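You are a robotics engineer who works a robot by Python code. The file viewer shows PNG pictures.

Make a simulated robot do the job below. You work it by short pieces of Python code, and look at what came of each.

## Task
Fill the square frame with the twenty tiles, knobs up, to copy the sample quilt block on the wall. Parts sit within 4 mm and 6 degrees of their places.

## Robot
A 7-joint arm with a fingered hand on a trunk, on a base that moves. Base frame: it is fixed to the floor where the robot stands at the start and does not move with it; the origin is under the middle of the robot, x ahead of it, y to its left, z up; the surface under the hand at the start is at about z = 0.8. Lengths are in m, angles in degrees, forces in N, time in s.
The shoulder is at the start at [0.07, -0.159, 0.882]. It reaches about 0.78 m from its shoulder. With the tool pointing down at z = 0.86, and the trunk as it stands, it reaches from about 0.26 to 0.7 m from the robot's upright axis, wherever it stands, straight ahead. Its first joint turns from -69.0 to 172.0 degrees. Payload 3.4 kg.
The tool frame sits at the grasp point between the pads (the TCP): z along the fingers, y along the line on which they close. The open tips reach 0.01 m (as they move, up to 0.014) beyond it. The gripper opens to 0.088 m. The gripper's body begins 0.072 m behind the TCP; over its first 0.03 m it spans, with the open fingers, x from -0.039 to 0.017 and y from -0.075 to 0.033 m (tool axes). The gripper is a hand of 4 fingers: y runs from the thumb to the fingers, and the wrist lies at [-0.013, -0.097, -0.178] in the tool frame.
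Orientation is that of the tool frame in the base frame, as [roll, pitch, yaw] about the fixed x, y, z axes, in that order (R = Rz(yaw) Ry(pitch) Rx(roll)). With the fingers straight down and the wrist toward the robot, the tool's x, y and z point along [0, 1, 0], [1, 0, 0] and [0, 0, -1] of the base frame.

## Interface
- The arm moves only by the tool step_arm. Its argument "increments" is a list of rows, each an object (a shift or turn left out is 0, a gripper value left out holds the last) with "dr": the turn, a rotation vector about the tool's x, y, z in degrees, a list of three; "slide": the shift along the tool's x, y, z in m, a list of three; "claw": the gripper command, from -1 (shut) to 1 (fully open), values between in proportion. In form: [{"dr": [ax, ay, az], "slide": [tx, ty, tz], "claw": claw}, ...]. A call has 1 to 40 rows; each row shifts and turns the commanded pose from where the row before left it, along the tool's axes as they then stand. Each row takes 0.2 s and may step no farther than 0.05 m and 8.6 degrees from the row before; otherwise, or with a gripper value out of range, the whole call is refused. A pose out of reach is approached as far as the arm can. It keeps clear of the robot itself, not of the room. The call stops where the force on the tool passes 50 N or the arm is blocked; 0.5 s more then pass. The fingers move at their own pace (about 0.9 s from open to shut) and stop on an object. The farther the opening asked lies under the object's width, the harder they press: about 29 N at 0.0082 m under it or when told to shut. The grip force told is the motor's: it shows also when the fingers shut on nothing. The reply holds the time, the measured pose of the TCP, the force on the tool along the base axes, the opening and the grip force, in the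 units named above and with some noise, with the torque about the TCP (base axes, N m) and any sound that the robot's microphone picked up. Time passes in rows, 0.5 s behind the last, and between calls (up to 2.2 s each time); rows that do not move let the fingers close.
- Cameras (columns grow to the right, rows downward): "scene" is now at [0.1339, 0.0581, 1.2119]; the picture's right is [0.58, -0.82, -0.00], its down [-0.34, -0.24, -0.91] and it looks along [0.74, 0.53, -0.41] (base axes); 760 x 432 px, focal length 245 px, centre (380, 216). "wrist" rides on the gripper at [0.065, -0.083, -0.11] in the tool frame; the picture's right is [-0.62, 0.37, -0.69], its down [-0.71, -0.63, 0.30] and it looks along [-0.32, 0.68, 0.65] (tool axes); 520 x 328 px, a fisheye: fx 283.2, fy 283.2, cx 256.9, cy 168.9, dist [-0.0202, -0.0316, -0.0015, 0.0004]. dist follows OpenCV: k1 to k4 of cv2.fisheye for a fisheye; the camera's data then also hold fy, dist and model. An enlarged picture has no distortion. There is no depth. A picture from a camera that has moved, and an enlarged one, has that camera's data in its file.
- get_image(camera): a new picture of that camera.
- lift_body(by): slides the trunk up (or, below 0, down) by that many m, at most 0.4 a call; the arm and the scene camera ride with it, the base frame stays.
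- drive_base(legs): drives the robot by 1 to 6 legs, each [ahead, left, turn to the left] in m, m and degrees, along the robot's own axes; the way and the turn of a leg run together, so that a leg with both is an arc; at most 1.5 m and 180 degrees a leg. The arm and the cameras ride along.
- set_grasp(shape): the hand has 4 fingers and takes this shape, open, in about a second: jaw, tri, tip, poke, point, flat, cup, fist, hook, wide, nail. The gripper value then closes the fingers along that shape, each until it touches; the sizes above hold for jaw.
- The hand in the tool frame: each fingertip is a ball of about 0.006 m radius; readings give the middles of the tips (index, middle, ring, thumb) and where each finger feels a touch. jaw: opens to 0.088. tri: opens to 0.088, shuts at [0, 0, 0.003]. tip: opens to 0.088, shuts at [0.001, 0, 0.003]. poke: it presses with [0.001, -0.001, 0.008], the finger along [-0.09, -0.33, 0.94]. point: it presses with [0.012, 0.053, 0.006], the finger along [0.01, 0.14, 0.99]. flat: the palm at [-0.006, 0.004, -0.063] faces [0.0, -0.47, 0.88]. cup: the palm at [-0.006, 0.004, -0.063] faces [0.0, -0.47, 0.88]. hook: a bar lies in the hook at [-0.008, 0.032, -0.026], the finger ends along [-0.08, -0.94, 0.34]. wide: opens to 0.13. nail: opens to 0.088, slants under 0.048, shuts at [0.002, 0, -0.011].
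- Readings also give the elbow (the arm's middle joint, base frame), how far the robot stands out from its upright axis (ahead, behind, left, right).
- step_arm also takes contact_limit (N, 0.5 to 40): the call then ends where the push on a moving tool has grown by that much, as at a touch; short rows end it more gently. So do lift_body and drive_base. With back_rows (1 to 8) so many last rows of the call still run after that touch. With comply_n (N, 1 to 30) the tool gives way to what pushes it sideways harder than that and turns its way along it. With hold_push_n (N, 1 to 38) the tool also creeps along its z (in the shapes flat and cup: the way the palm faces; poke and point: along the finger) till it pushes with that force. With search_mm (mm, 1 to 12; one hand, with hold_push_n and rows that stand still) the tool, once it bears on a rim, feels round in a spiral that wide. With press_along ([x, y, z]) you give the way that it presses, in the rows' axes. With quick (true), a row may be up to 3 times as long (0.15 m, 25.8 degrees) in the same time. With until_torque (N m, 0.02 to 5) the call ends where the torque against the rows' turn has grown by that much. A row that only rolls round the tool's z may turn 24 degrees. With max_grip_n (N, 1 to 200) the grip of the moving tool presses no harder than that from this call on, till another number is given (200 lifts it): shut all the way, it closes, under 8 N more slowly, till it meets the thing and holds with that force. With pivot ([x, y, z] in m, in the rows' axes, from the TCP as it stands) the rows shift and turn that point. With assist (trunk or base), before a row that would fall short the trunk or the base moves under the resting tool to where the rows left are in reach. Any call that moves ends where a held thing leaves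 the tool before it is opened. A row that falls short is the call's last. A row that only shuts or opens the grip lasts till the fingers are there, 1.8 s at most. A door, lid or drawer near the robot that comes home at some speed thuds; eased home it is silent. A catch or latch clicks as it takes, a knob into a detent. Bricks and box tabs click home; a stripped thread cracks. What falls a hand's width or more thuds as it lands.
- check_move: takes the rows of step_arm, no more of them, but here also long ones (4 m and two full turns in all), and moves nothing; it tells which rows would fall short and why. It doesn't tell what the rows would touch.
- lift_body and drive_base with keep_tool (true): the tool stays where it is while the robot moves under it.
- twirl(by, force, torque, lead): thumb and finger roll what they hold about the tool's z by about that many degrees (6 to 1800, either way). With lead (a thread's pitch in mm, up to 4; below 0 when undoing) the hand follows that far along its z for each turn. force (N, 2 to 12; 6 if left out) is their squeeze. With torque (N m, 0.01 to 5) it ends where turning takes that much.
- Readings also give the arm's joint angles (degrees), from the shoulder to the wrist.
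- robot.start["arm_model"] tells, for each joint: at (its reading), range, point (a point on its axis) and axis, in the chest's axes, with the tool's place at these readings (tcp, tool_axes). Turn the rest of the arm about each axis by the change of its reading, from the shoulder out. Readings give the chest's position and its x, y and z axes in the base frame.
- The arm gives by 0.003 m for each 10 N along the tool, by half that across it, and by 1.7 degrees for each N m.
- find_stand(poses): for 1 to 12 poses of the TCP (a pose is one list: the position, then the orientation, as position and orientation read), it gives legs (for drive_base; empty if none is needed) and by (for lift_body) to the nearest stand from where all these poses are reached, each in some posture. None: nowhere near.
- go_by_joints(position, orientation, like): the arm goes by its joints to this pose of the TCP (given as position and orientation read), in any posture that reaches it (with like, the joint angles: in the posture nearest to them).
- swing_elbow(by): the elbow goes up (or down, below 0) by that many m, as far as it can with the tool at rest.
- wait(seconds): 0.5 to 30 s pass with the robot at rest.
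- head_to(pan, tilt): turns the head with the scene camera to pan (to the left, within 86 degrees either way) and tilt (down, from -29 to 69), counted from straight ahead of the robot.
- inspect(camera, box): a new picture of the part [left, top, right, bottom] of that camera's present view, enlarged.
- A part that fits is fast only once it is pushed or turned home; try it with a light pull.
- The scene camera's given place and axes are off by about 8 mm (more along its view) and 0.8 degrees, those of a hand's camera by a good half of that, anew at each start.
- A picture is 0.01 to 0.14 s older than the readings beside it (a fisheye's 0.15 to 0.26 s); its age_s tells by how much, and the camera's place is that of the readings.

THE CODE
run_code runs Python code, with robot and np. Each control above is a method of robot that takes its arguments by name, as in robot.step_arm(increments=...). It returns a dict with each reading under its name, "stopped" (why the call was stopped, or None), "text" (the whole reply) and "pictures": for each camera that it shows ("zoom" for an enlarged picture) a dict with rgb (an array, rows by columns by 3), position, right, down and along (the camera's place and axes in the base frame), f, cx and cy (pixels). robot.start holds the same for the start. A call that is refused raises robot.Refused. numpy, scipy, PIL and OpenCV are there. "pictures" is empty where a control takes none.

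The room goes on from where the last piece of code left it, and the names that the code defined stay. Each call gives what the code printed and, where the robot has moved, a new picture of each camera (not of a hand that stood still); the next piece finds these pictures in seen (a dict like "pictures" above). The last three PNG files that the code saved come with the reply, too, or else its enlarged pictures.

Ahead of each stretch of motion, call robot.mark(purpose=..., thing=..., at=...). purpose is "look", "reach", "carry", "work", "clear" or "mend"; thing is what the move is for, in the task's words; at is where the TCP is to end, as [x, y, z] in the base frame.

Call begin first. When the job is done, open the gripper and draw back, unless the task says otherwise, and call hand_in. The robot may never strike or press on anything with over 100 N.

Request:
begin()

```text
The code runs in /workdir/runs/start0.
t: 0.0
position: [0.5473, -0.0302, 1.1145]
orientation: [180.0, 0.1, 90.1]
force: [0.3, 0.4, 1.0]
moment: [-0.03, -0.02, 0.01]
width: 0.0878
gripper_force: 0.1
shape: jaw
fingertips: [[0.0048, 0.0492, 0.0021], [-0.0087, 0.0496, 0.0029], [-0.0232, 0.0488, 0.0001], [0.001, -0.0502, 0.0007]]
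joint angles: [148.6, -8.4, 17.4, 23.0, -13.1, -89.0, 14.5]
elbow: [0.2358, -0.1126, 1.1024]
trunk travel left (down, up): [-0.504, 0.336]
robot x, y, heading: [0.0, -0.0035, -0.2]
stands out: [0.612, 0.225, 0.222, 0.222]
chest position: [-0.0001, -0.0008, 0.8819]
chest axes: [[1.0, 0.0, -0.0006], [0.0, 1.0, 0.0005], [0.0006, -0.0005, 1.0]]
head pan, tilt: [35.2, 24.5]
at 0 s; pictures: scene, wrist
```

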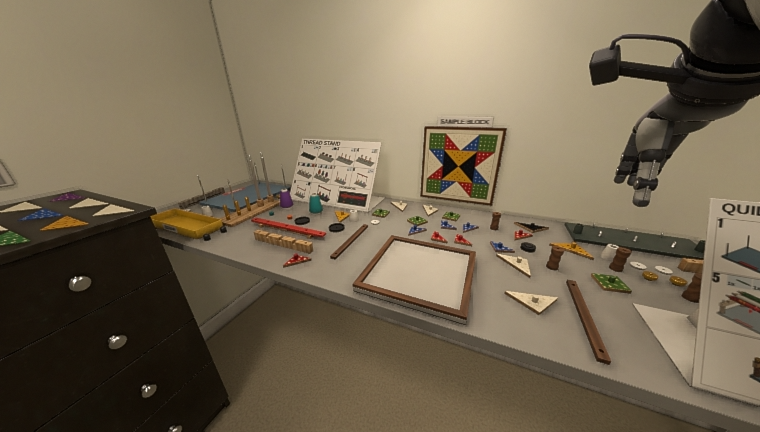

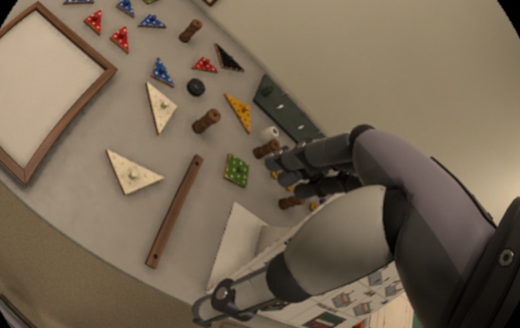

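```python
import numpy as np, cv2, json
from PIL import Image
print({k:(v if k!='pictures' else None) for k,v in robot.start.items() if k not in('text',)})
for k,v in robot.start['pictures'].items():
    print(k,{a:b for a,b in v.items() if a!='rgb'})
r=robot.inspect(camera='scene',box=[405,110,525,215])
z=r['pictures']['zoom']; print({a:b for a,b in z.items() if a!='rgb'}, z['rgb'].shape)
Image.fromarray(z['rgb']).save('sample.png')
r=robot.inspect(camera='scene',box=[340,190,560,330]); Image.fromarray(r['pictures']['zoom']['rgb']).save('a.png')
r=robot.inspect(camera='scene',box=[480,200,720,350]); Image.fromarray(r['pictures']['zoom']['rgb']).save('b.png')
```

```text
{'stopped': None, 't': 0.0, 'position': [0.5473, -0.0302, 1.1145], 'orientation': [180.0, 0.1, 90.1], 'force': [0.3, 0.4, 1.0], 'moment': [-0.03, -0.02, 0.01], 'width': 0.0878, 'gripper_force': 0.1, 'shape': 'jaw', 'fingertips': [[0.0048, 0.0492, 0.0021], [-0.0087, 0.0496, 0.0029], [-0.0232, 0.0488, 0.0001], [0.001, -0.0502, 0.0007]], 'joint angles': [148.6, -8.4, 17.4, 23.0, -13.1, -89.0, 14.5], 'elbow': [0.2358, -0.1126, 1.1024], 'trunk travel left (down, up)': [-0.504, 0.336], 'robot x, y, heading': [0.0, -0.0035, -0.2], 'stands out': [0.612, 0.225, 0.222, 0.222], 'chest position': [-0.0001, -0.0008, 0.8819], 'chest axes': [[1.0, 0.0, -0.0006], [0.0, 1.0, 0.0005], [0.0006, -0.0005, 1.0]], 'head pan, tilt': [35.2, 24.5], 'pictures': None, 'arm_model': {'at': [148.61, -8.42, 17.42, 22.98, -13.09, -89.02, 14.48], 'range': [[-66.0, 170.0], [-23.0, 147.0], [-147.0, 147.0], [2.0, 144.0], [-164.0, 164.0], [-115.0, 115.0], [-172.0, 172.0]], 'point': [[0.0695, -0.0917, 0.0004], [0.0695, -0.1583, 0.0004], [0.1127, -0.146, 0.0713], [0.2361, -0.1088, 0.2214], [0.2942, -0.0915, 0.2981], [0.4498, -0.0417, 0.4113],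 [0.483, -0.0417, 0.3674]], 'axis': [[0.0, -1.0, 0.0005], [0.854, -0.0003, -0.5203], [0.5147, 0.1468, 0.8447], [-0.3283, 0.9439, 0.036], [0.783, 0.2507, 0.5693], [0.2002, -0.9681, 0.151], [0.6023, 0.0, -0.7983]], 'slides': [False, False, False, False, False, False, False], 'tcp': [0.5468, -0.0291, 0.2335], 'tool_axes': [[-0.0005, 1.0, -0.0003], [1.0, 0.0005, 0.0006], [0.0006, -0.0003, -1.0]]}}
scene {'position': array([0.1339, 0.0581, 1.2119]), 'right': array([ 5.771e-01, -8.166e-01, -8.000e-04]), 'down': array([-0.3391, -0.2388, -0.9099]), 'along': array([ 0.7429,  0.5254, -0.4147]), 'f': 245.2, 'cx': 380.0, 'cy': 216.0, 'age_s': 0.028}
wrist {'position': array([0.4657, 0.0363, 1.2241]), 'right': array([ 0.3695, -0.6203,  0.6917]), 'down': array([-0.6295, -0.7147, -0.3047]), 'along': array([ 0.6835, -0.3228, -0.6546]), 'f': 283.2, 'cx': 256.9, 'cy': 168.9, 'fy': 283.2, 'dist': array([-0.0202, -0.0316, -0.0015,  0.0004]), 'model': 'fisheye', 'age_s': 0.227}
{'position': array([0.1339, 0.0581, 1.2119]), 'right': array([ 5.771e-01, -8.166e-01, -8.000e-04]), 'down': array([-0.3391, -0.2388, -0.9099]), 'along': array([ 0.7429,  0.5254, -0.4147]), 'f': 1008.8, 'cx': 30.3, 'cy': 436.1, 'age_s': 0.028} (432, 760, 3)
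at 0 s; pictures: sample.png, a.png, b.png
```

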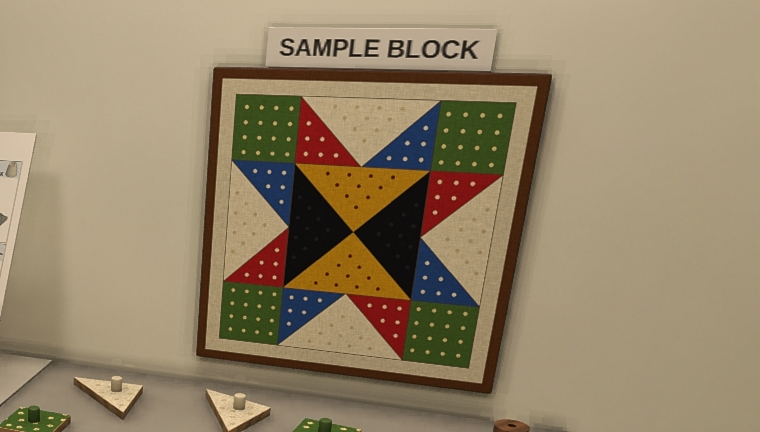

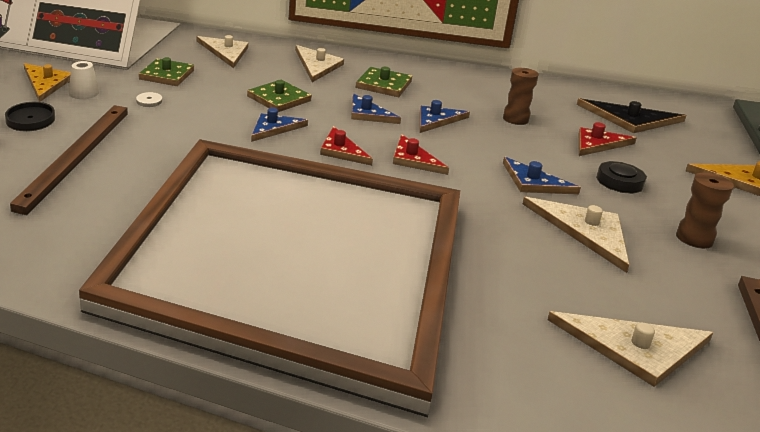

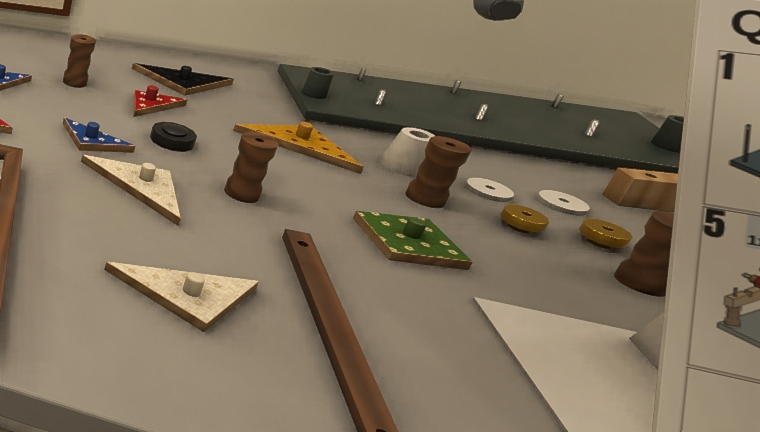

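```python
r=robot.inspect(camera='scene',box=[150,160,390,296]); Image.fromarray(r['pictures']['zoom']['rgb']).save('a.png')
r=robot.inspect(camera='scene',box=[0,170,170,266]); Image.fromarray(r['pictures']['zoom']['rgb']).save('b.png')
r=robot.inspect(camera='scene',box=[250,185,390,265]); Image.fromarray(r['pictures']['zoom']['rgb']).save('c.png')
```

```text
at 0 s; pictures: a.png, b.png, c.png
```

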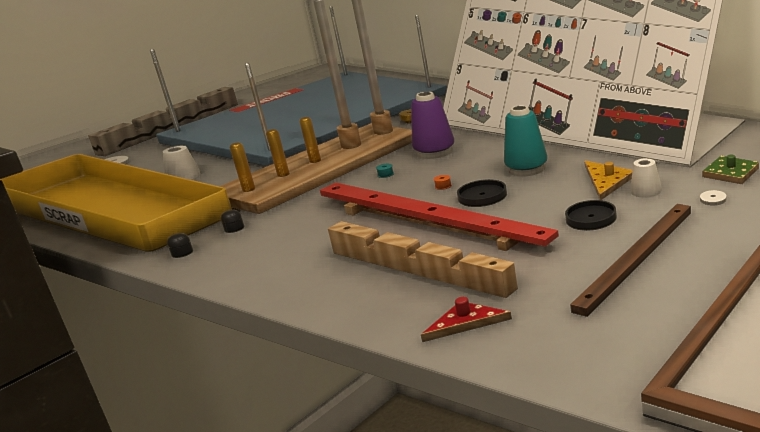

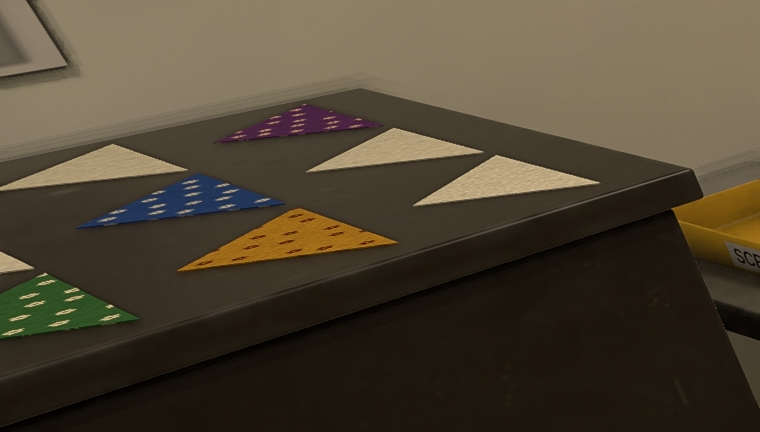

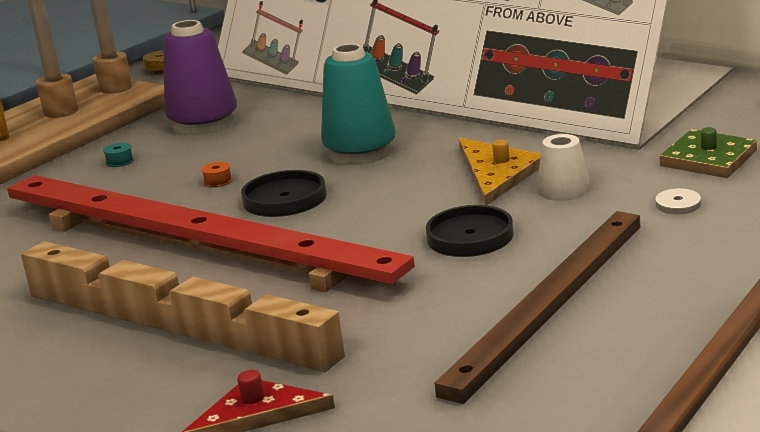

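```python
from scipy.spatial.transform import Rotation as Rot
def ray(c,u,v):
    x=(u-c['cx'])/c['f']; y=(v-c['cy'])/c.get('fy',c['f'])
    if c.get('model')=='fisheye':
        p=cv2.fisheye.undistortPoints(np.array([[[u,v]]],float),np.array([[c['f'],0,c['cx']],[0,c['fy'],c['cy']],[0,0,1]]),np.array(c['dist'],float))[0,0]
        x,y=p
    d=np.array(c['right'])*x+np.array(c['down'])*y+np.array(c['along'])
    return d/np.linalg.norm(d)
def hit(c,u,v,z=0.8):
    d=ray(c,u,v); p=np.array(c['position']); return p+d*(z-p[2])/d[2]
def proj(c,P):
    P=np.atleast_2d(np.array(P,float))-np.array(c['position'])
    q=np.stack([P@np.array(c['right']),P@np.array(c['down']),P@np.array(c['along'])],1)
    if c.get('model')=='fisheye':
        r=np.hypot(q[:,0],q[:,1]); th=np.arctan2(r,q[:,2]); k=c['dist']
        td=th*(1+k[0]*th**2+k[1]*th**4+k[2]*th**6+k[3]*th**8)
        s=td/np.maximum(r,1e-12)
        return np.stack([c['cx']+c['f']*q[:,0]*s,c['cy']+c['fy']*q[:,1]*s],1)
    return np.stack([c['cx']+c['f']*q[:,0]/q[:,2],c['cy']+c['f']*q[:,1]/q[:,2]],1)
c0=robot.start['pictures']['scene']
for n,(u,v) in dict(g1=(380,212),g2=(417,220),g3=(451,215),g4=(611,283),w1=(399,205),w2=(430,209),w3=(515,263),w4=(531,300),y1=(342,215),y2=(572,249),k1=(531,227),r1=(438,237),r2=(462,240),r3=(523,235),r4=(297,260),b1=(417,230),b2=(448,226),b3=(470,228),b4=(501,247),f1=(393,236),f2=(477,252),f3=(468,319),f4=(353,285),edge1=(200,250),edge2=(600,385),card=(695,390),back1=(380,197),back2=(600,222),dr1=(155,210)).items():
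    print(n,hit(c0,u,v,0.81).round(3))
robot.mark(purpose='look',thing='the second black tile',at=[0.5473,-0.0302,1.1145])
r=robot.head_to(pan=-20,tilt=30)
print(r['text'])
```

```text
g1 [0.886 0.59  0.81 ]
g2 [0.905 0.431 0.81 ]
g3 [1.025 0.341 0.81 ]
g4 [ 0.856 -0.129  0.81 ]
w1 [0.997 0.566 0.81 ]
w2 [1.033 0.436 0.81 ]
w3 [0.813 0.079 0.81 ]
w4 [0.677 0.025 0.81 ]
y1 [0.774 0.697 0.81 ]
y2 [ 0.993 -0.051  0.81 ]
k1 [1.088 0.069 0.81 ]
r1 [0.827 0.312 0.81 ]
r2 [0.854 0.241 0.81 ]
r3 [1.005 0.083 0.81 ]
r4 [0.472 0.586 0.81 ]
b1 [0.832 0.393 0.81 ]
b2 [0.924 0.315 0.81 ]
b3 [0.954 0.245 0.81 ]
b4 [0.881 0.128 0.81 ]
f1 [0.747 0.438 0.81 ]
f2 [0.809 0.181 0.81 ]
f3 [0.541 0.125 0.81 ]
f4 [0.484 0.387 0.81 ]
edge1 [0.336 0.87  0.81 ]
edge2 [ 0.53  -0.085  0.81 ]
card [ 0.605 -0.204  0.81 ]
back1 [1.032 0.693 0.81 ]
back2 [ 1.284 -0.138  0.81 ]
dr1 [0.361 1.372 0.81 ]
t: 1.6
position: [0.5474, -0.03, 1.1148]
orientation: [-179.9, 0.0, 90.1]
force: [-0.1, 0.2, -0.5]
moment: [0.0, -0.04, -0.04]
width: 0.0878
gripper_force: 0.0
shape: jaw
fingertips: [[0.0048, 0.0492, 0.0021], [-0.0087, 0.0496, 0.0029], [-0.0232, 0.0488, 0.0001], [0.001, -0.0502, 0.0007]]
joint angles: [148.2, -8.6, 17.4, 22.1, -13.1, -89.5, 14.4]
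elbow: [0.2371, -0.1087, 1.1015]
trunk travel left (down, up): [-0.504, 0.336]
robot x, y, heading: [0.0, -0.0035, -0.2]
stands out: [0.612, 0.225, 0.222, 0.222]
chest position: [-0.0001, -0.0009, 0.8819]
chest axes: [[1.0, 0.0, -0.0006], [0.0, 1.0, 0.0006], [0.0006, -0.0006, 1.0]]
head pan, tilt: [-19.9, 30.0]
at 2 s; pictures: scene, wrist
```

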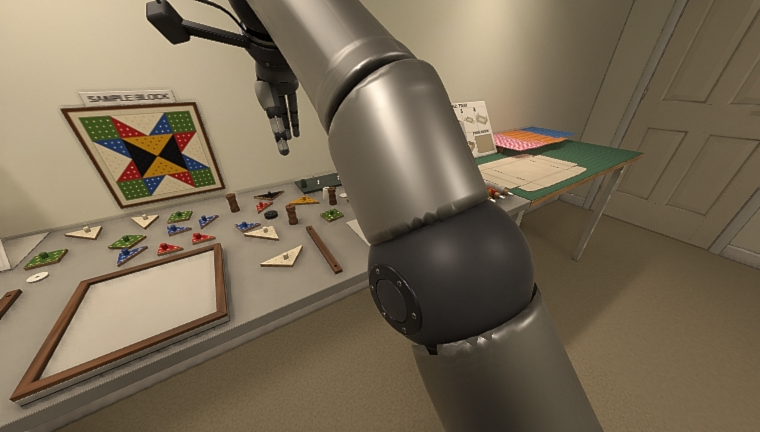

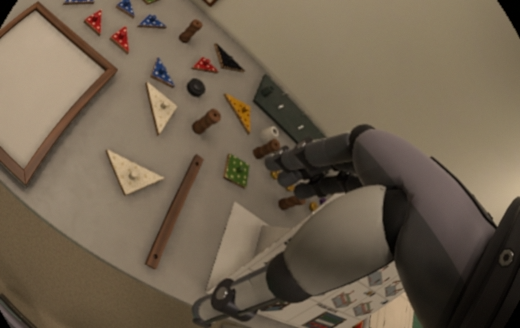

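```python
def show(cam,box,name):
    r=robot.inspect(camera=cam,box=box); z=r['pictures']['zoom']; Image.fromarray(z['rgb']).save(name); return z
print({a:b for a,b in seen['scene'].items() if a!='rgb'})
c1=seen['scene']
za=show('wrist',[0,0,260,200],'a.png')
zb=show('wrist',[200,90,420,328],'b.png')
zc=show('scene',[440,110,600,230],'c.png')
print({a:b for a,b in za.items() if a!='rgb'},za['rgb'].shape)
```

```text
{'position': array([ 0.1443, -0.0345,  1.2021]), 'right': array([-3.405e-01, -9.402e-01, -3.000e-04]), 'down': array([-0.4714,  0.171 , -0.8652]), 'along': array([ 0.8136, -0.2945, -0.5014]), 'f': 245.2, 'cx': 380.0, 'cy': 216.0, 'age_s': 0.028}
{'position': array([0.4659, 0.0365, 1.2245]), 'right': array([ 0.3699, -0.6207,  0.6912]), 'down': array([-0.6296, -0.7146, -0.3048]), 'along': array([ 0.6832, -0.3224, -0.6552]), 'f': 224.6, 'cx': 481.4, 'cy': 481.4, 'age_s': 0.227} (520, 520, 3)
at 2 s; pictures: a.png, b.png, c.png
```

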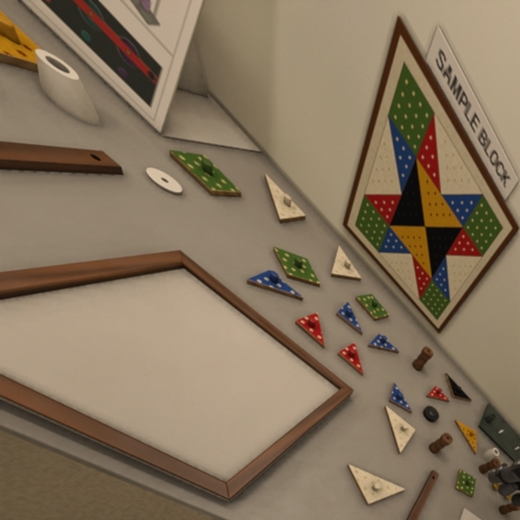

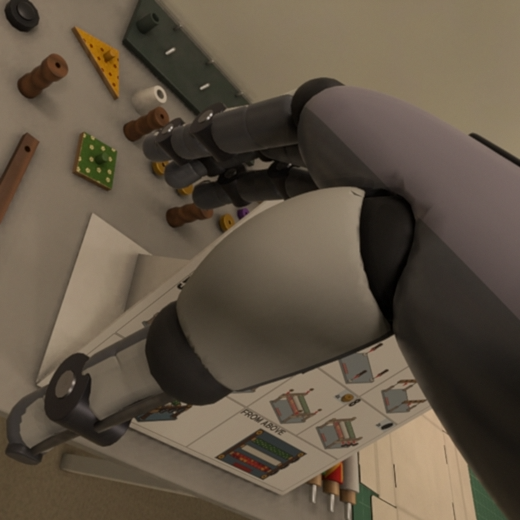

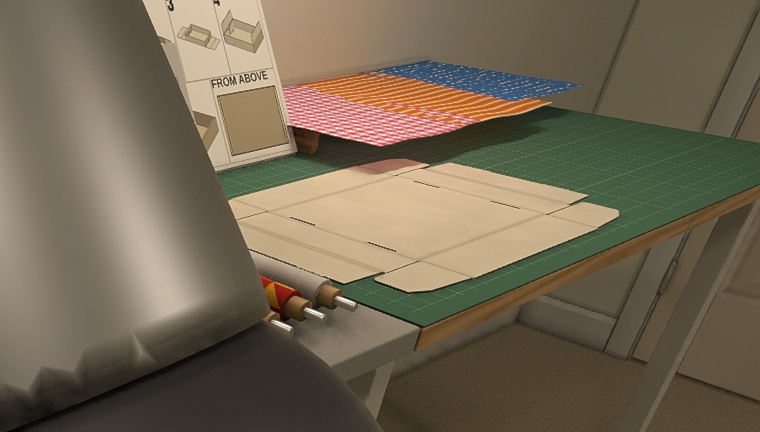

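```python
def tri(obs):
    A=np.zeros((3,3)); b=np.zeros(3)
    for c,u,v in obs:
        d=ray(c,u,v); M=np.eye(3)-np.outer(d,d); A+=M; b+=M@np.array(c['position'])
    P=np.linalg.solve(A,b)
    return P,[ (proj(c,P)[0]-[u,v]).round(1) for c,u,v in obs]
for n,o in dict(f2=[(c0,477,252),(c1,221,243),(za,352,393)],f3=[(c0,467,319),(c1,231,316),(za,228,498)],f1=[(c0,393,236),(c1,83,280),(za,183,251)],
   w4k=[(c0,535,297),(c1,285,255),(za,379,486)],g1k=[(c0,381,210),(c1,45,256),(za,209,167)]).items():
    print(n,*tri(o))
zd=show('scene',[0,190,240,330],'a.png')
ze=show('scene',[180,160,400,290],'b.png')
```

```text
f2 [0.7707088  0.17425112 0.82737851] [array([-0.5,  1.5]), array([ 1.2, -2.1]), array([-1.6, -1.3])]
f3 [0.52754593 0.12566245 0.81481495] [array([-1.2,  2.4]), array([-1.1, -2.8]), array([1.8, 1.2])]
f1 [0.73600656 0.43637435 0.81544388] [array([-1.2,  0. ]), array([ 2.7, -1.8]), array([-0.7,  0.6])]
w4k [0.67158492 0.0194751  0.82109311] [array([0. , 1.7]), array([ 1.6, -2.3]), array([-2.8, -1.5])]
g1k [0.90677374 0.60414959 0.80225027] [array([-0.9,  1.3]), array([ 1.8, -2.9]), array([-1.3, -1. ])]
at 2 s; pictures: a.png, b.png
```

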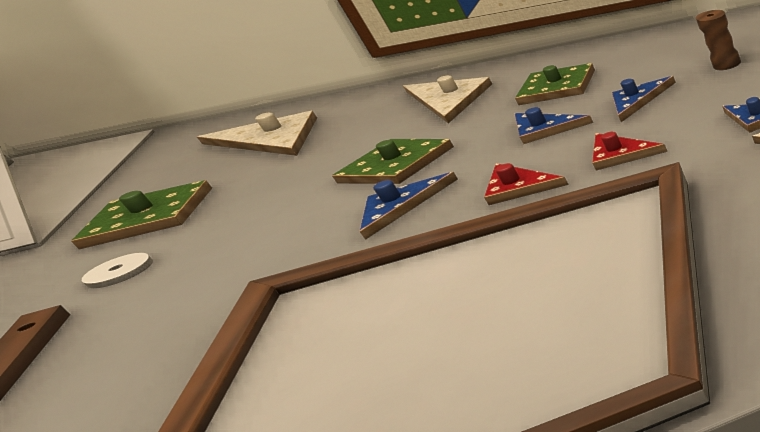

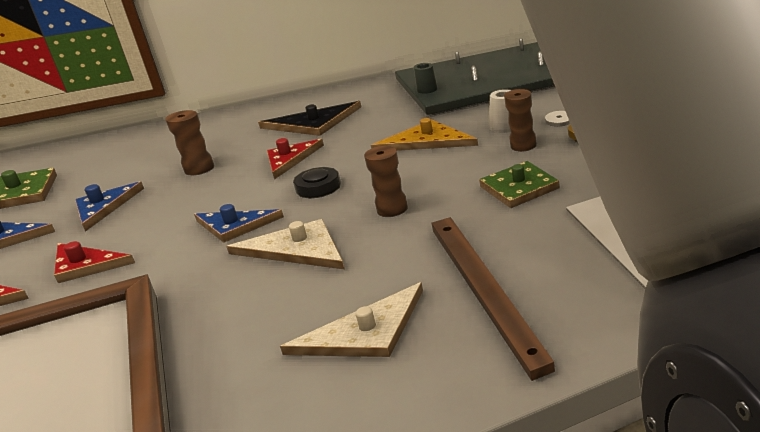

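```python
robot.mark(purpose='look',thing='the tiles and the frame',at=[0.5473,-0.0302,1.1145])
r=robot.lift_body(by=0.27,keep_tool=True)
print(r['text'])
r=robot.head_to(pan=25,tilt=52)
print(r['text'])
```

```text
t: 6.0
position: [0.5469, -0.0301, 1.1141]
orientation: [-179.9, 0.0, 90.1]
force: [-0.3, -0.2, -1.4]
moment: [-0.01, 0.0, -0.02]
width: 0.0878
gripper_force: 0.0
shape: jaw
fingertips: [[0.0048, 0.0492, 0.0021], [-0.0087, 0.0496, 0.0029], [-0.0232, 0.0488, 0.0001], [0.001, -0.0502, 0.0007]]
joint angles: [160.8, -8.3, 14.0, 96.9, -15.3, -27.7, 28.2]
elbow: [0.1871, -0.1152, 1.4016]
trunk travel left (down, up): [-0.774, 0.066]
robot x, y, heading: [0.0, -0.0035, -0.2]
stands out: [0.612, 0.225, 0.222, 0.222]
chest position: [0.0011, -0.0011, 1.1485]
chest axes: [[1.0, 0.0, -0.0005], [0.0, 1.0, 0.0005], [0.0005, -0.0005, 1.0]]
head pan, tilt: [-19.9, 30.0]
t: 7.5
position: [0.548, -0.0304, 1.114]
orientation: [-179.9, 0.0, 90.1]
force: [0.1, -0.2, 0.3]
moment: [0.0, -0.01, -0.02]
width: 0.0878
gripper_force: 0.0
shape: jaw
fingertips: [[0.0048, 0.0492, 0.0021], [-0.0087, 0.0496, 0.0029], [-0.0232, 0.0488, 0.0001], [0.001, -0.0502, 0.0007]]
joint angles: [160.8, -8.2, 14.0, 96.7, -15.3, -27.9, 28.2]
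elbow: [0.1871, -0.1152, 1.4016]
trunk travel left (down, up): [-0.774, 0.066]
robot x, y, heading: [0.0, -0.0035, -0.2]
stands out: [0.612, 0.225, 0.222, 0.222]
chest position: [0.0011, -0.0011, 1.1484]
chest axes: [[1.0, 0.0, -0.0005], [0.0, 1.0, 0.0005], [0.0005, -0.0005, 1.0]]
head pan, tilt: [24.9, 52.0]
at 8 s; pictures: scene, wrist
```

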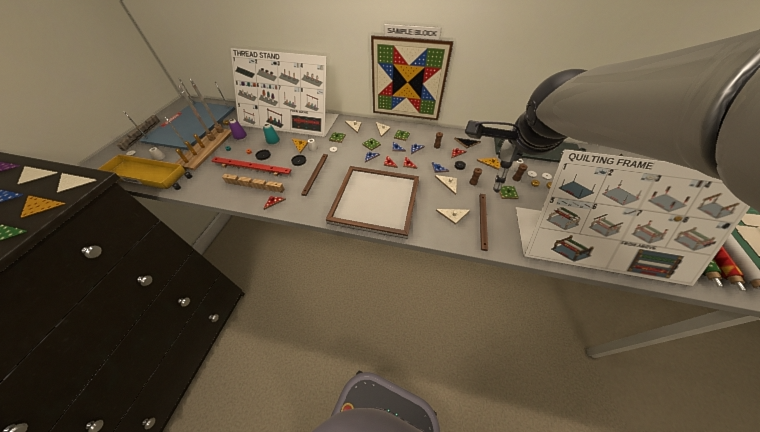

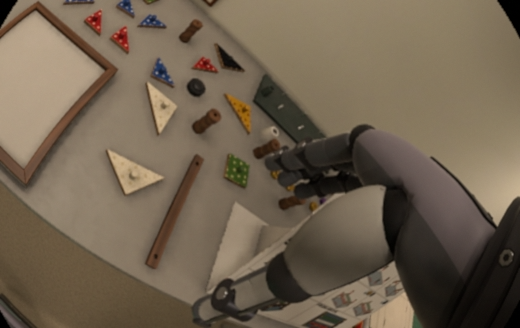

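```python
c2=seen['scene']; print({a:b for a,b in c2.items() if a!='rgb'})
z1=show('scene',[100,80,340,216],'a.png')
z2=show('scene',[420,110,640,235],'b.png')
z3=show('scene',[280,330,460,432],'c.png')
```

```text
{'position': array([0.1246, 0.0336, 1.4348]), 'right': array([ 4.218e-01, -9.067e-01, -7.000e-04]), 'down': array([-0.7151, -0.3322, -0.615 ]), 'along': array([ 0.5574,  0.2599, -0.7885]), 'f': 245.2, 'cx': 380.0, 'cy': 216.0, 'age_s': 0.045}
at 8 s; pictures: a.png, b.png, c.png
```

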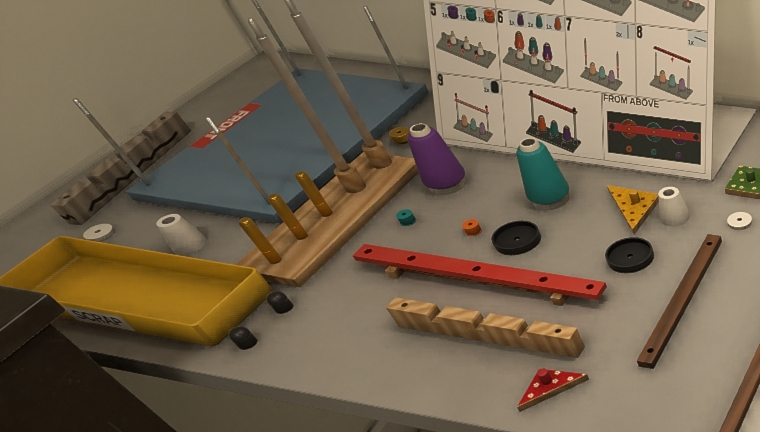

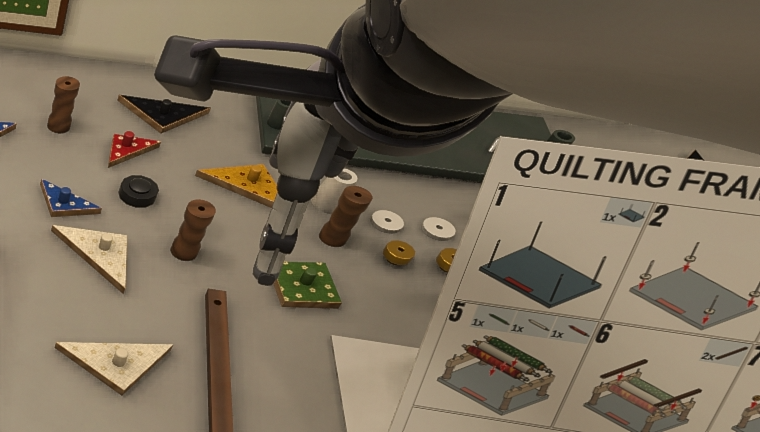

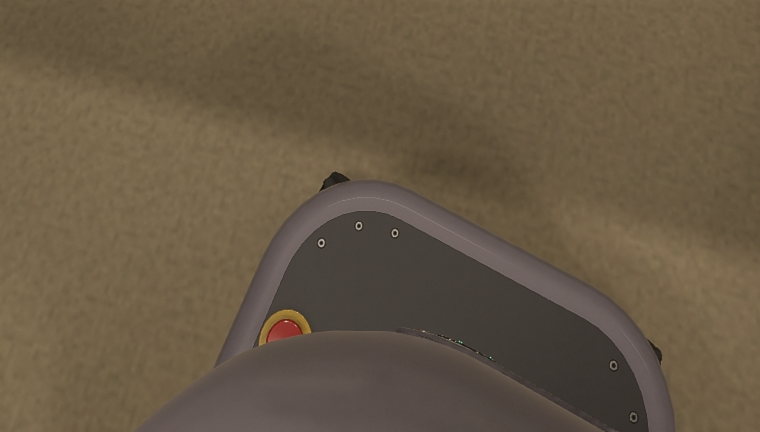

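```python
z4=show('scene',[590,135,670,180],'a.png')
print('black tip',hit(z2,697,151,0.808))
for n,(u,v) in dict(cardBL=(523,255),cardBR=(693,286),footFL=(516,207),edgeL=(200,207),edgeM=(400,246),edgeR=(740,312),backL=(340,115),backR=(480,130),tcardBR=(325,136),tcardBL=(238,124)).items():
    print(n,hit(c2,u,v,0.80).round(3))
print('card top left',tri([(c2,564,150),(c0,710,198)]))
print('base front', hit(z3,480,235,0.25),hit(z3,480,235,0.3), hit(z3,335,175,0.05),hit(z3,660,350,0.05))
print('chest front', ray(z3,480,360))
z5=show('scene',[600,200,760,380],'b.png')
z6=show('scene',[320,100,500,240],'c.png')
```

```text
black tip [ 1.26852732 -0.51074929  0.808     ]
cardBL [ 0.618 -0.197  0.8  ]
cardBR [ 0.711 -0.619  0.8  ]
footFL [ 0.802 -0.158  0.8  ]
edgeL [0.352 0.811 0.8  ]
edgeM [0.495 0.14  0.8  ]
edgeR [ 0.677 -0.707  0.8  ]
backL [1.054 0.68  0.8  ]
backR [1.21  0.041 0.8  ]
tcardBR [0.876 0.651 0.8  ]
tcardBL [0.787 1.07  0.8  ]
card top left (array([ 0.73825083, -0.15819338,  1.07560269]), [array([0.5, 0.3]), array([-1.2, -0.3])])
base front [0.20964206 0.01392804 0.25      ] [0.20605318 0.01475822 0.3       ] [0.20627818 0.18189199 0.05      ] [ 0.21210265 -0.1983546   0.05      ]
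chest front [ 5.78717447e-04 -4.67470172e-02 -9.98906593e-01]
at 8 s; pictures: a.png, b.png, c.png
```

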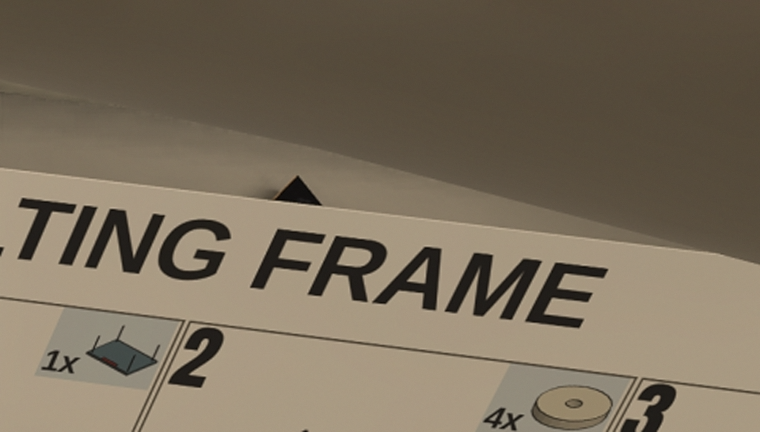

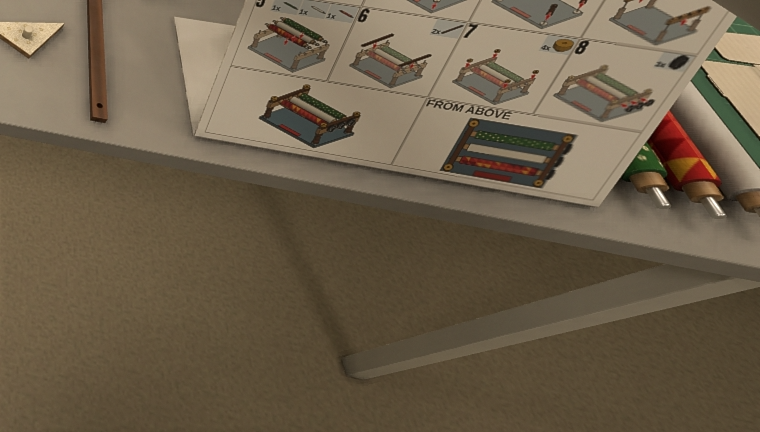

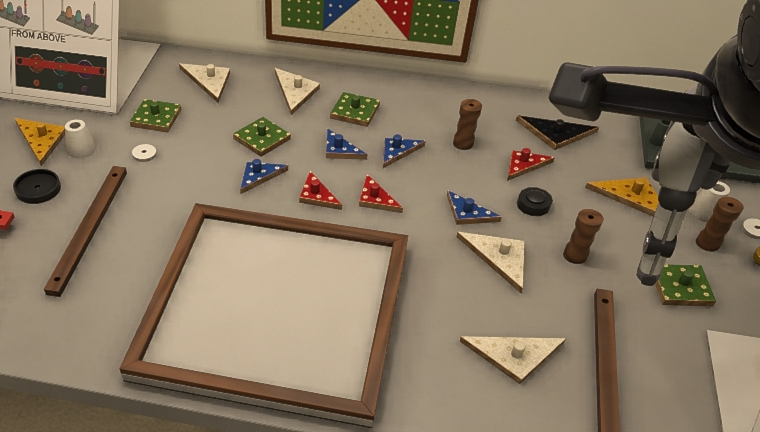

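```python
import pickle, os
DB=[]
def snap(cam,box=None,tag=''):
    if box is None:
        r=robot.get_image(camera=cam); z=r['pictures'][cam]
    else:
        r=robot.inspect(camera=cam,box=[int(round(b)) for b in box]); z=r['pictures']['zoom']
    z=dict(z); z['cam']=cam; z['tag']=tag; z['read']={k:v for k,v in r.items() if k not in('pictures','text')}
    DB.append(z); z['id']=len(DB)-1
    return z
TH=np.radians(12.0)
ED=np.array([np.cos(TH),np.sin(TH),0]); EL=np.array([-np.sin(TH),np.cos(TH),0])
def W(d,l,z): return ED*d+EL*l+np.array([0,0,z])
def DL(p): return np.array([np.dot(p[:2],ED[:2]),np.dot(p[:2],EL[:2])])
def ortho(cs,d0,d1,l0,l1,z,res=0.0005):
    ds=np.arange(d1,d0,-res); ls=np.arange(l1,l0,-res)
    L,D=np.meshgrid(ls,ds); P=D[...,None]*ED+L[...,None]*EL+np.array([0,0,z])
    out=np.zeros(P.shape[:2]+(3,),np.uint8)
    for c in cs:
        uv=proj(c,P.reshape(-1,3)).reshape(P.shape[:2]+(2,)).astype(np.float32)
        h,w=c['rgb'].shape[:2]
        m=(uv[...,0]>0)&(uv[...,0]<w-1)&(uv[...,1]>0)&(uv[...,1]<h-1)&(((P-c['position'])@c['along'])>0)
        im=cv2.remap(c['rgb'],uv[...,0]-0.5,uv[...,1]-0.5,cv2.INTER_LINEAR)
        out[m]=im[m]
    return out
S2=[]
for x in (250,340,430):
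    for y in (112,175):
        S2.append(snap('scene',[x,y,x+126,y+72],'s2'))
print(S2[0]['f'],S2[0]['read'].keys())
im=ortho(S2,0.48,1.2,-0.4,0.62,0.808,0.0008)
Image.fromarray(im).save('a.png')
Image.fromarray(S2[3]['rgb']).save('b.png')
Image.fromarray(S2[2]['rgb']).save('c.png')
```

```text
1471.2 dict_keys(['stopped', '6.00 times; it has an f, cx and cy of its own'])
at 8 s; pictures: a.png, b.png, c.png
```

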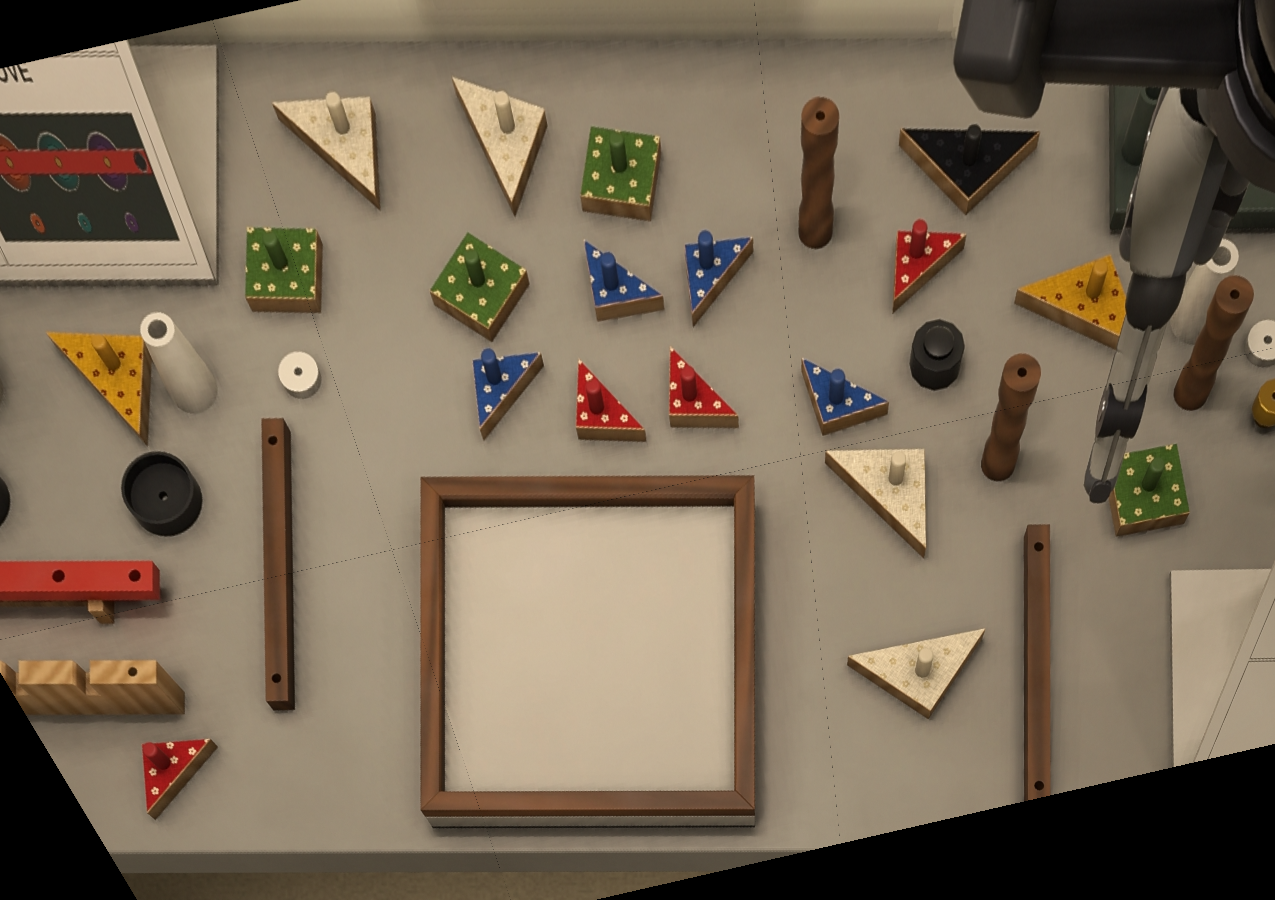

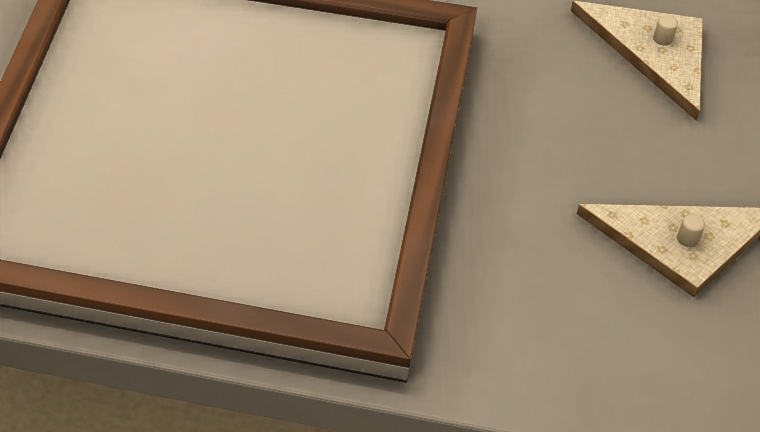

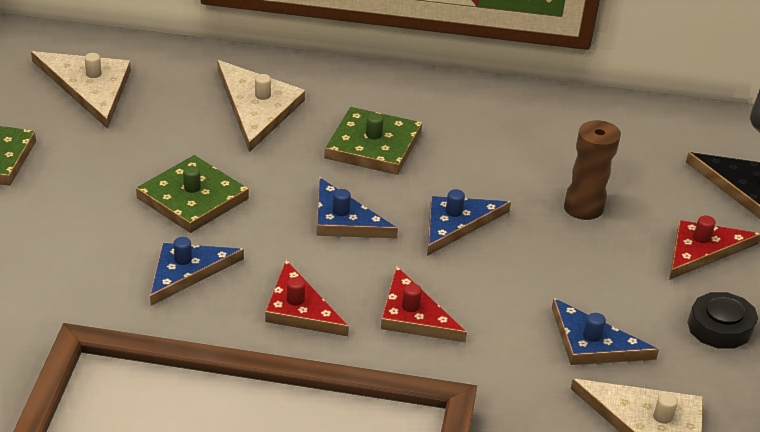

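```python
AM=robot.start['arm_model']
Q0=np.array(AM['at']); QR=np.array(AM['range']); JP=np.array(AM['point']); JA=np.array(AM['axis']); JA/=np.linalg.norm(JA,axis=1)[:,None]
TCP0=np.array(AM['tcp']); TA0=np.array(AM['tool_axes']).T
u_,_,v_=np.linalg.svd(TA0); TA0=u_@v_
def rodr(a,t):
    K=np.array([[0,-a[2],a[1]],[a[2],0,-a[0]],[-a[1],a[0],0]]); return np.eye(3)+np.sin(t)*K+(1-np.cos(t))*K@K
def fk(q):
    R=np.eye(3); t=np.zeros(3); pts=[]; axs=[]
    for i in range(7):
        pts.append(R@JP[i]+t); axs.append(R@JA[i])
        Ri=rodr(JA[i],np.radians(q[i]-Q0[i])); ti=JP[i]-Ri@JP[i]
        t=R@ti+t; R=R@Ri
    return R@TCP0+t, R@TA0, np.array(pts), np.array(axs)
def ik(p,R,q0,it=60,qpref=None):
    q=np.array(q0,float)
    for k in range(it):
        pp,RR,pts,axs=fk(q)
        e=np.r_[p-pp,0.3*Rot.from_matrix(R@RR.T).as_rotvec()]
        if np.linalg.norm(e)<2e-4 and (qpref is None or k>25): return q,True
        J=np.vstack([np.cross(axs,pp-pts).T,0.3*axs.T])
        free=np.ones(7,bool)
        for _ in range(2):
            Jf=J*free
            Ji=Jf.T@np.linalg.inv(Jf@Jf.T+1e-4*np.eye(6))
            dq=Ji@e
            if qpref is not None and k<20: dq+= (np.eye(7)-Ji@Jf)@(0.3*np.radians(qpref-q)*free)
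            bad=((q<=QR[:,0]+1e-6)&(dq<0))|((q>=QR[:,1]-1e-6)&(dq>0))
            if not bad.any(): break
            free&=~bad
        dq=np.degrees(dq); m=np.abs(dq).max()
        if m>20: dq*=20/m
        q=np.clip(q+dq,QR[:,0],QR[:,1])
    return q,False
def Rtool(psi):
    # fingers down; psi = direction (deg, base frame) of the tool's y axis (thumb->fingers)
    c,s=np.cos(np.radians(psi)),np.sin(np.radians(psi))
    return np.array([[-s,c,0],[c,s,0],[0,0,-1.]]).T
def rpy(R): return Rot.from_matrix(R).as_euler('xyz',degrees=True)
def Rof(o): return Rot.from_euler('xyz',o,degrees=True).as_matrix()
p,R,pts,axs=fk([160.8,-8.2,14.0,96.7,-15.3,-27.9,28.2]); print(p+[0.0011,-0.0011,1.1484],rpy(R),pts+[0.0011,-0.0011,1.1484])
print(np.linalg.norm(pts[3]-pts[1]),np.linalg.norm(pts[5]-pts[3]), R.T@(pts[5]-p), R.T@axs[6])
print(fk([0,0,0,2,0,0,0])[2])
for tp in ([1.2,-0.5,0.82],[1.03,0.44,0.82]):
    print(robot.find_stand(poses=[list(tp)+list(rpy(Rtool(12)))]))
```

```text
[ 0.54816628 -0.03046434  1.11400958] [-1.79988975e+02 -2.12619694e-02  8.99800476e+01] [[ 0.0706     -0.0928      1.1488    ]
 [ 0.07060703 -0.1594      1.14880075]
 [ 0.09787611 -0.14741512  1.22726794]
 [ 0.1873553  -0.11256816  1.40024359]
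 [ 0.28010342 -0.08703924  1.38281229]
 [ 0.45129791 -0.04311633  1.29187899]
 [ 0.4844617  -0.04310016  1.24795163]]
0.28115276801719785 0.2936531005188665 [-0.01261972 -0.09689819 -0.17785546] [-6.14845454e-05  6.01806399e-01  7.98642006e-01]
[[ 6.95000000e-02 -9.17000000e-02  4.00000000e-04]
 [ 6.94826553e-02 -1.58299969e-01  4.61726254e-04]
 [ 6.95386410e-02 -1.58367474e-01 -8.34687945e-02]
 [ 4.10813265e-02 -1.58471393e-01 -2.79253320e-01]
 [ 6.64554882e-02 -1.58505679e-01 -3.73666988e-01]
 [ 5.97266515e-02 -1.58629850e-01 -5.72313275e-01]
 [ 5.79102370e-02 -1.58672853e-01 -6.27323718e-01]]
{'stopped': None, 'text': 'legs: [[0.6, -0.375, 0.0], [0.0, 0.0, 15.0]]\nby: 0.0', 'legs': [[0.6, -0.375, 0.0], [0.0, 0.0, 15.0]], 'by': 0.0, 'pictures': {}}
{'stopped': None, 'text': 'legs: [[0.45, 0.45, 0.0]]\nby: 0.0', 'legs': [[0.45, 0.45, 0.0]], 'by': 0.0, 'pictures': {}}
at 8 s; pictures: scene, wrist
```

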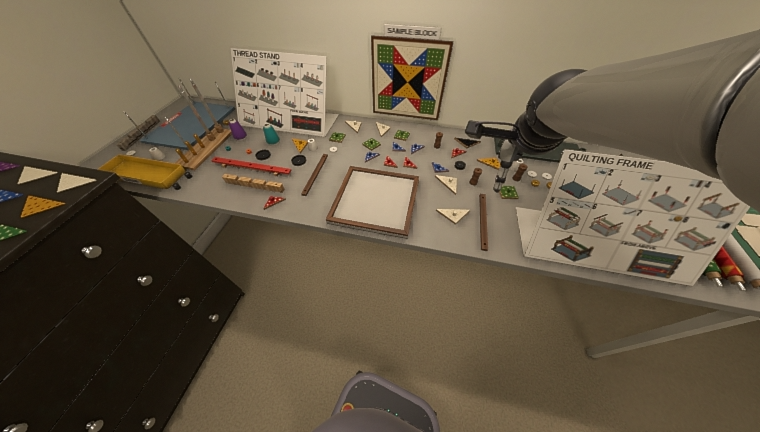

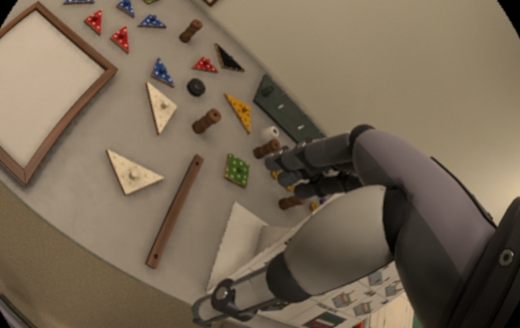

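```python
from scipy import ndimage, optimize
def px2w(c,r): return W(1.2-r*0.0008,0.62-c*0.0008,0.808)
raw=dict(w1=[(371,97),(273,102),(377,200)],w2=[(545,108),(453,77),(514,204)],g3=[(591,127),(661,136),(652,207),(581,197)],
g1=[(248,227),(318,228),(316,298),(246,297)],g2=[(468,233),(527,270),(490,329),(431,291)],b2=[(595,307),(585,239),(662,297)],
b3=[(686,246),(753,237),(693,313)],b1=[(474,358),(541,352),(481,428)],r1=[(577,428),(579,360),(645,430)],r2=[(669,415),(671,348),(738,417)],
b4=[(823,423),(803,358),(888,403)],r3=[(897,232),(965,234),(894,300)],k1=[(968,199),(901,128),(1039,131)],y2=[(1111,255),(1017,290),(1145,348)],
w3=[(924,449),(826,450),(926,547)],w4=[(931,711),(848,657),(984,629)],g4=[(1108,456),(1177,445),(1189,513),(1119,525)],y1=[(143,336),(47,333),(141,435)],r4=[(142,743),(210,739),(147,811)])
KIND={'g':'Q','w':'L','y':'L','k':'L','r':'S','b':'S'}
T={}
for n,v in raw.items():
    P=np.array([px2w(*p) for p in v]); c=P.mean(0)
    if n[0]=='g': e=(P[1]-P[0])+(P[2]-P[3]); th=np.degrees(np.arctan2(e[1],e[0]))
    else:
        e=P[2]-P[1]; nn=np.array([-e[1],e[0]]); nn*=np.sign(nn@(P[0]-c)[:2]); th=np.degrees(np.arctan2(nn[1],nn[0]))
    T[n]=np.array([c[0],c[1],th])
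DIM=dict(Q=0.056,L=0.0555,S=0.0385,t=0.008,kr=0.006,kh=0.014)
def poly(kind,dim=None):
    D=dim or DIM; h=D[kind]
    if kind=='Q': return np.array([[1,1],[-1,1],[-1,-1],[1,-1]])*h/2
    return np.array([[2*h/3,0],[-h/3,h],[-h/3,-h]])
def Rz(a):
    c,s=np.cos(np.radians(a)),np.sin(np.radians(a)); return np.array([[c,-s,0],[s,c,0],[0,0,1.]])
def tile_edges(kind,p,R,campos,dim=None):
    # p: centre of the top face; R: tile axes (z up). returns list of (name,A,B)
    D=dim or DIM; V=np.c_[poly(kind,D),np.zeros(len(poly(kind,D)))]@R.T+p; up=R[:,2]; out=[]; n=len(V)
    for i in range(n):
        A,B=V[i],V[(i+1)%n]; out.append(('t%d'%i,A,B))
        nn=np.cross(B-A,up); nn/=np.linalg.norm(nn); v=campos-(A+B)/2; v/=np.linalg.norm(v)
        if nn@v>0.15: out.append(('b%d'%i,A-up*D['t'],B-up*D['t']))
    return out
def draw_tile(im,c,kind,p,R,col=(0,255,255),sc=1):
    def pl(P):
        uv=(proj(c,P))*sc-0.5
        cv2.polylines(im,[np.round(uv*16).astype(np.int32)],False,col,1,cv2.LINE_AA,4)
    for nm,A,B in tile_edges(kind,p,R,np.array(c['position'])): pl(np.linspace(A,B,8))
    a=np.linspace(0,2*np.pi,24)
    for h in (0,DIM['kh']): pl(np.c_[DIM['kr']*np.cos(a),DIM['kr']*np.sin(a),0*a+h]@R.T+p)
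for i,k in enumerate((2,3)):
    c=S2[k]; im=cv2.resize(c['rgb'],None,fx=2,fy=2,interpolation=cv2.INTER_CUBIC)
    for n,t in T.items(): draw_tile(im,c,KIND[n[0]],np.array([t[0],t[1],0.808]),Rz(t[2]),sc=2)
    Image.fromarray(im).save('ab'[i]+'.png')
for n,t in T.items(): print(n,t.round(3),DL(t).round(3),round((t[2]-12+180)%360-180))
for uv in ((243,293),(160,432),(195,255)): p=hit(c2,*uv,0.0); print(p.round(3),DL(p).round(3))
print('leg',DL(hit(c2,588,355,0)))
print('dresser top corner',tri([(c2,120,176),(c0,155,210)]))
```

```text
w1 [  0.997   0.568 -31.299] [1.094 0.348] -43
w2 [  1.027   0.44  -52.344] [1.096 0.217] -64
g3 [  1.018   0.342 -85.674] [1.067 0.123] -98
g1 [  0.886   0.592 -78.818] [0.99  0.394] -91
g2 [   0.905    0.434 -110.44 ] [0.975 0.237] -122
b2 [  0.927   0.329 155.011] [0.975 0.129] 143
b3 [ 0.955  0.256 63.71 ] [0.988 0.051] 52
b1 [ 0.831  0.403 63.71 ] [0.897 0.221] 52
r1 [  0.827   0.319 145.315] [0.875 0.14 ] 133
r2 [  0.852   0.248 146.157] [0.885 0.066] 134
b4 [8.75000e-01 1.35000e-01 1.64103e+02] [ 0.884 -0.05 ] 152
r3 [ 0.998  0.095 54.91 ] [ 0.996 -0.115] 43
k1 [ 1.08700e+00  7.20000e-02 -1.69245e+02] [ 1.078 -0.155] 179
y2 [  0.993  -0.047 -12.376] [ 0.962 -0.253] -24
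w3 [  0.816   0.078 -32.128] [ 0.814 -0.094] -44
w4 [ 6.77000e-01  2.50000e-02 -1.56366e+02] [ 0.667 -0.117] -168
g4 [  0.857  -0.123 -68.605] [ 0.812 -0.299] -81
y1 [  0.775   0.708 -35.337] [0.906 0.532] -47
r4 [ 0.474  0.599 60.814] [0.589 0.487] 49
[0.267 1.002 0.   ] [0.469 0.925]
[-0.362  0.876  0.   ] [-0.172  0.932]
[0.328 1.477 0.   ] [0.628 1.377]
leg [ 0.57486301 -0.98719451]
dresser top corner (array([0.2892565 , 0.95769755, 0.93674148]), [array([ 0.1, -0.1]), array([-0.1,  0. ])])
at 8 s; pictures: a.png, b.png
```

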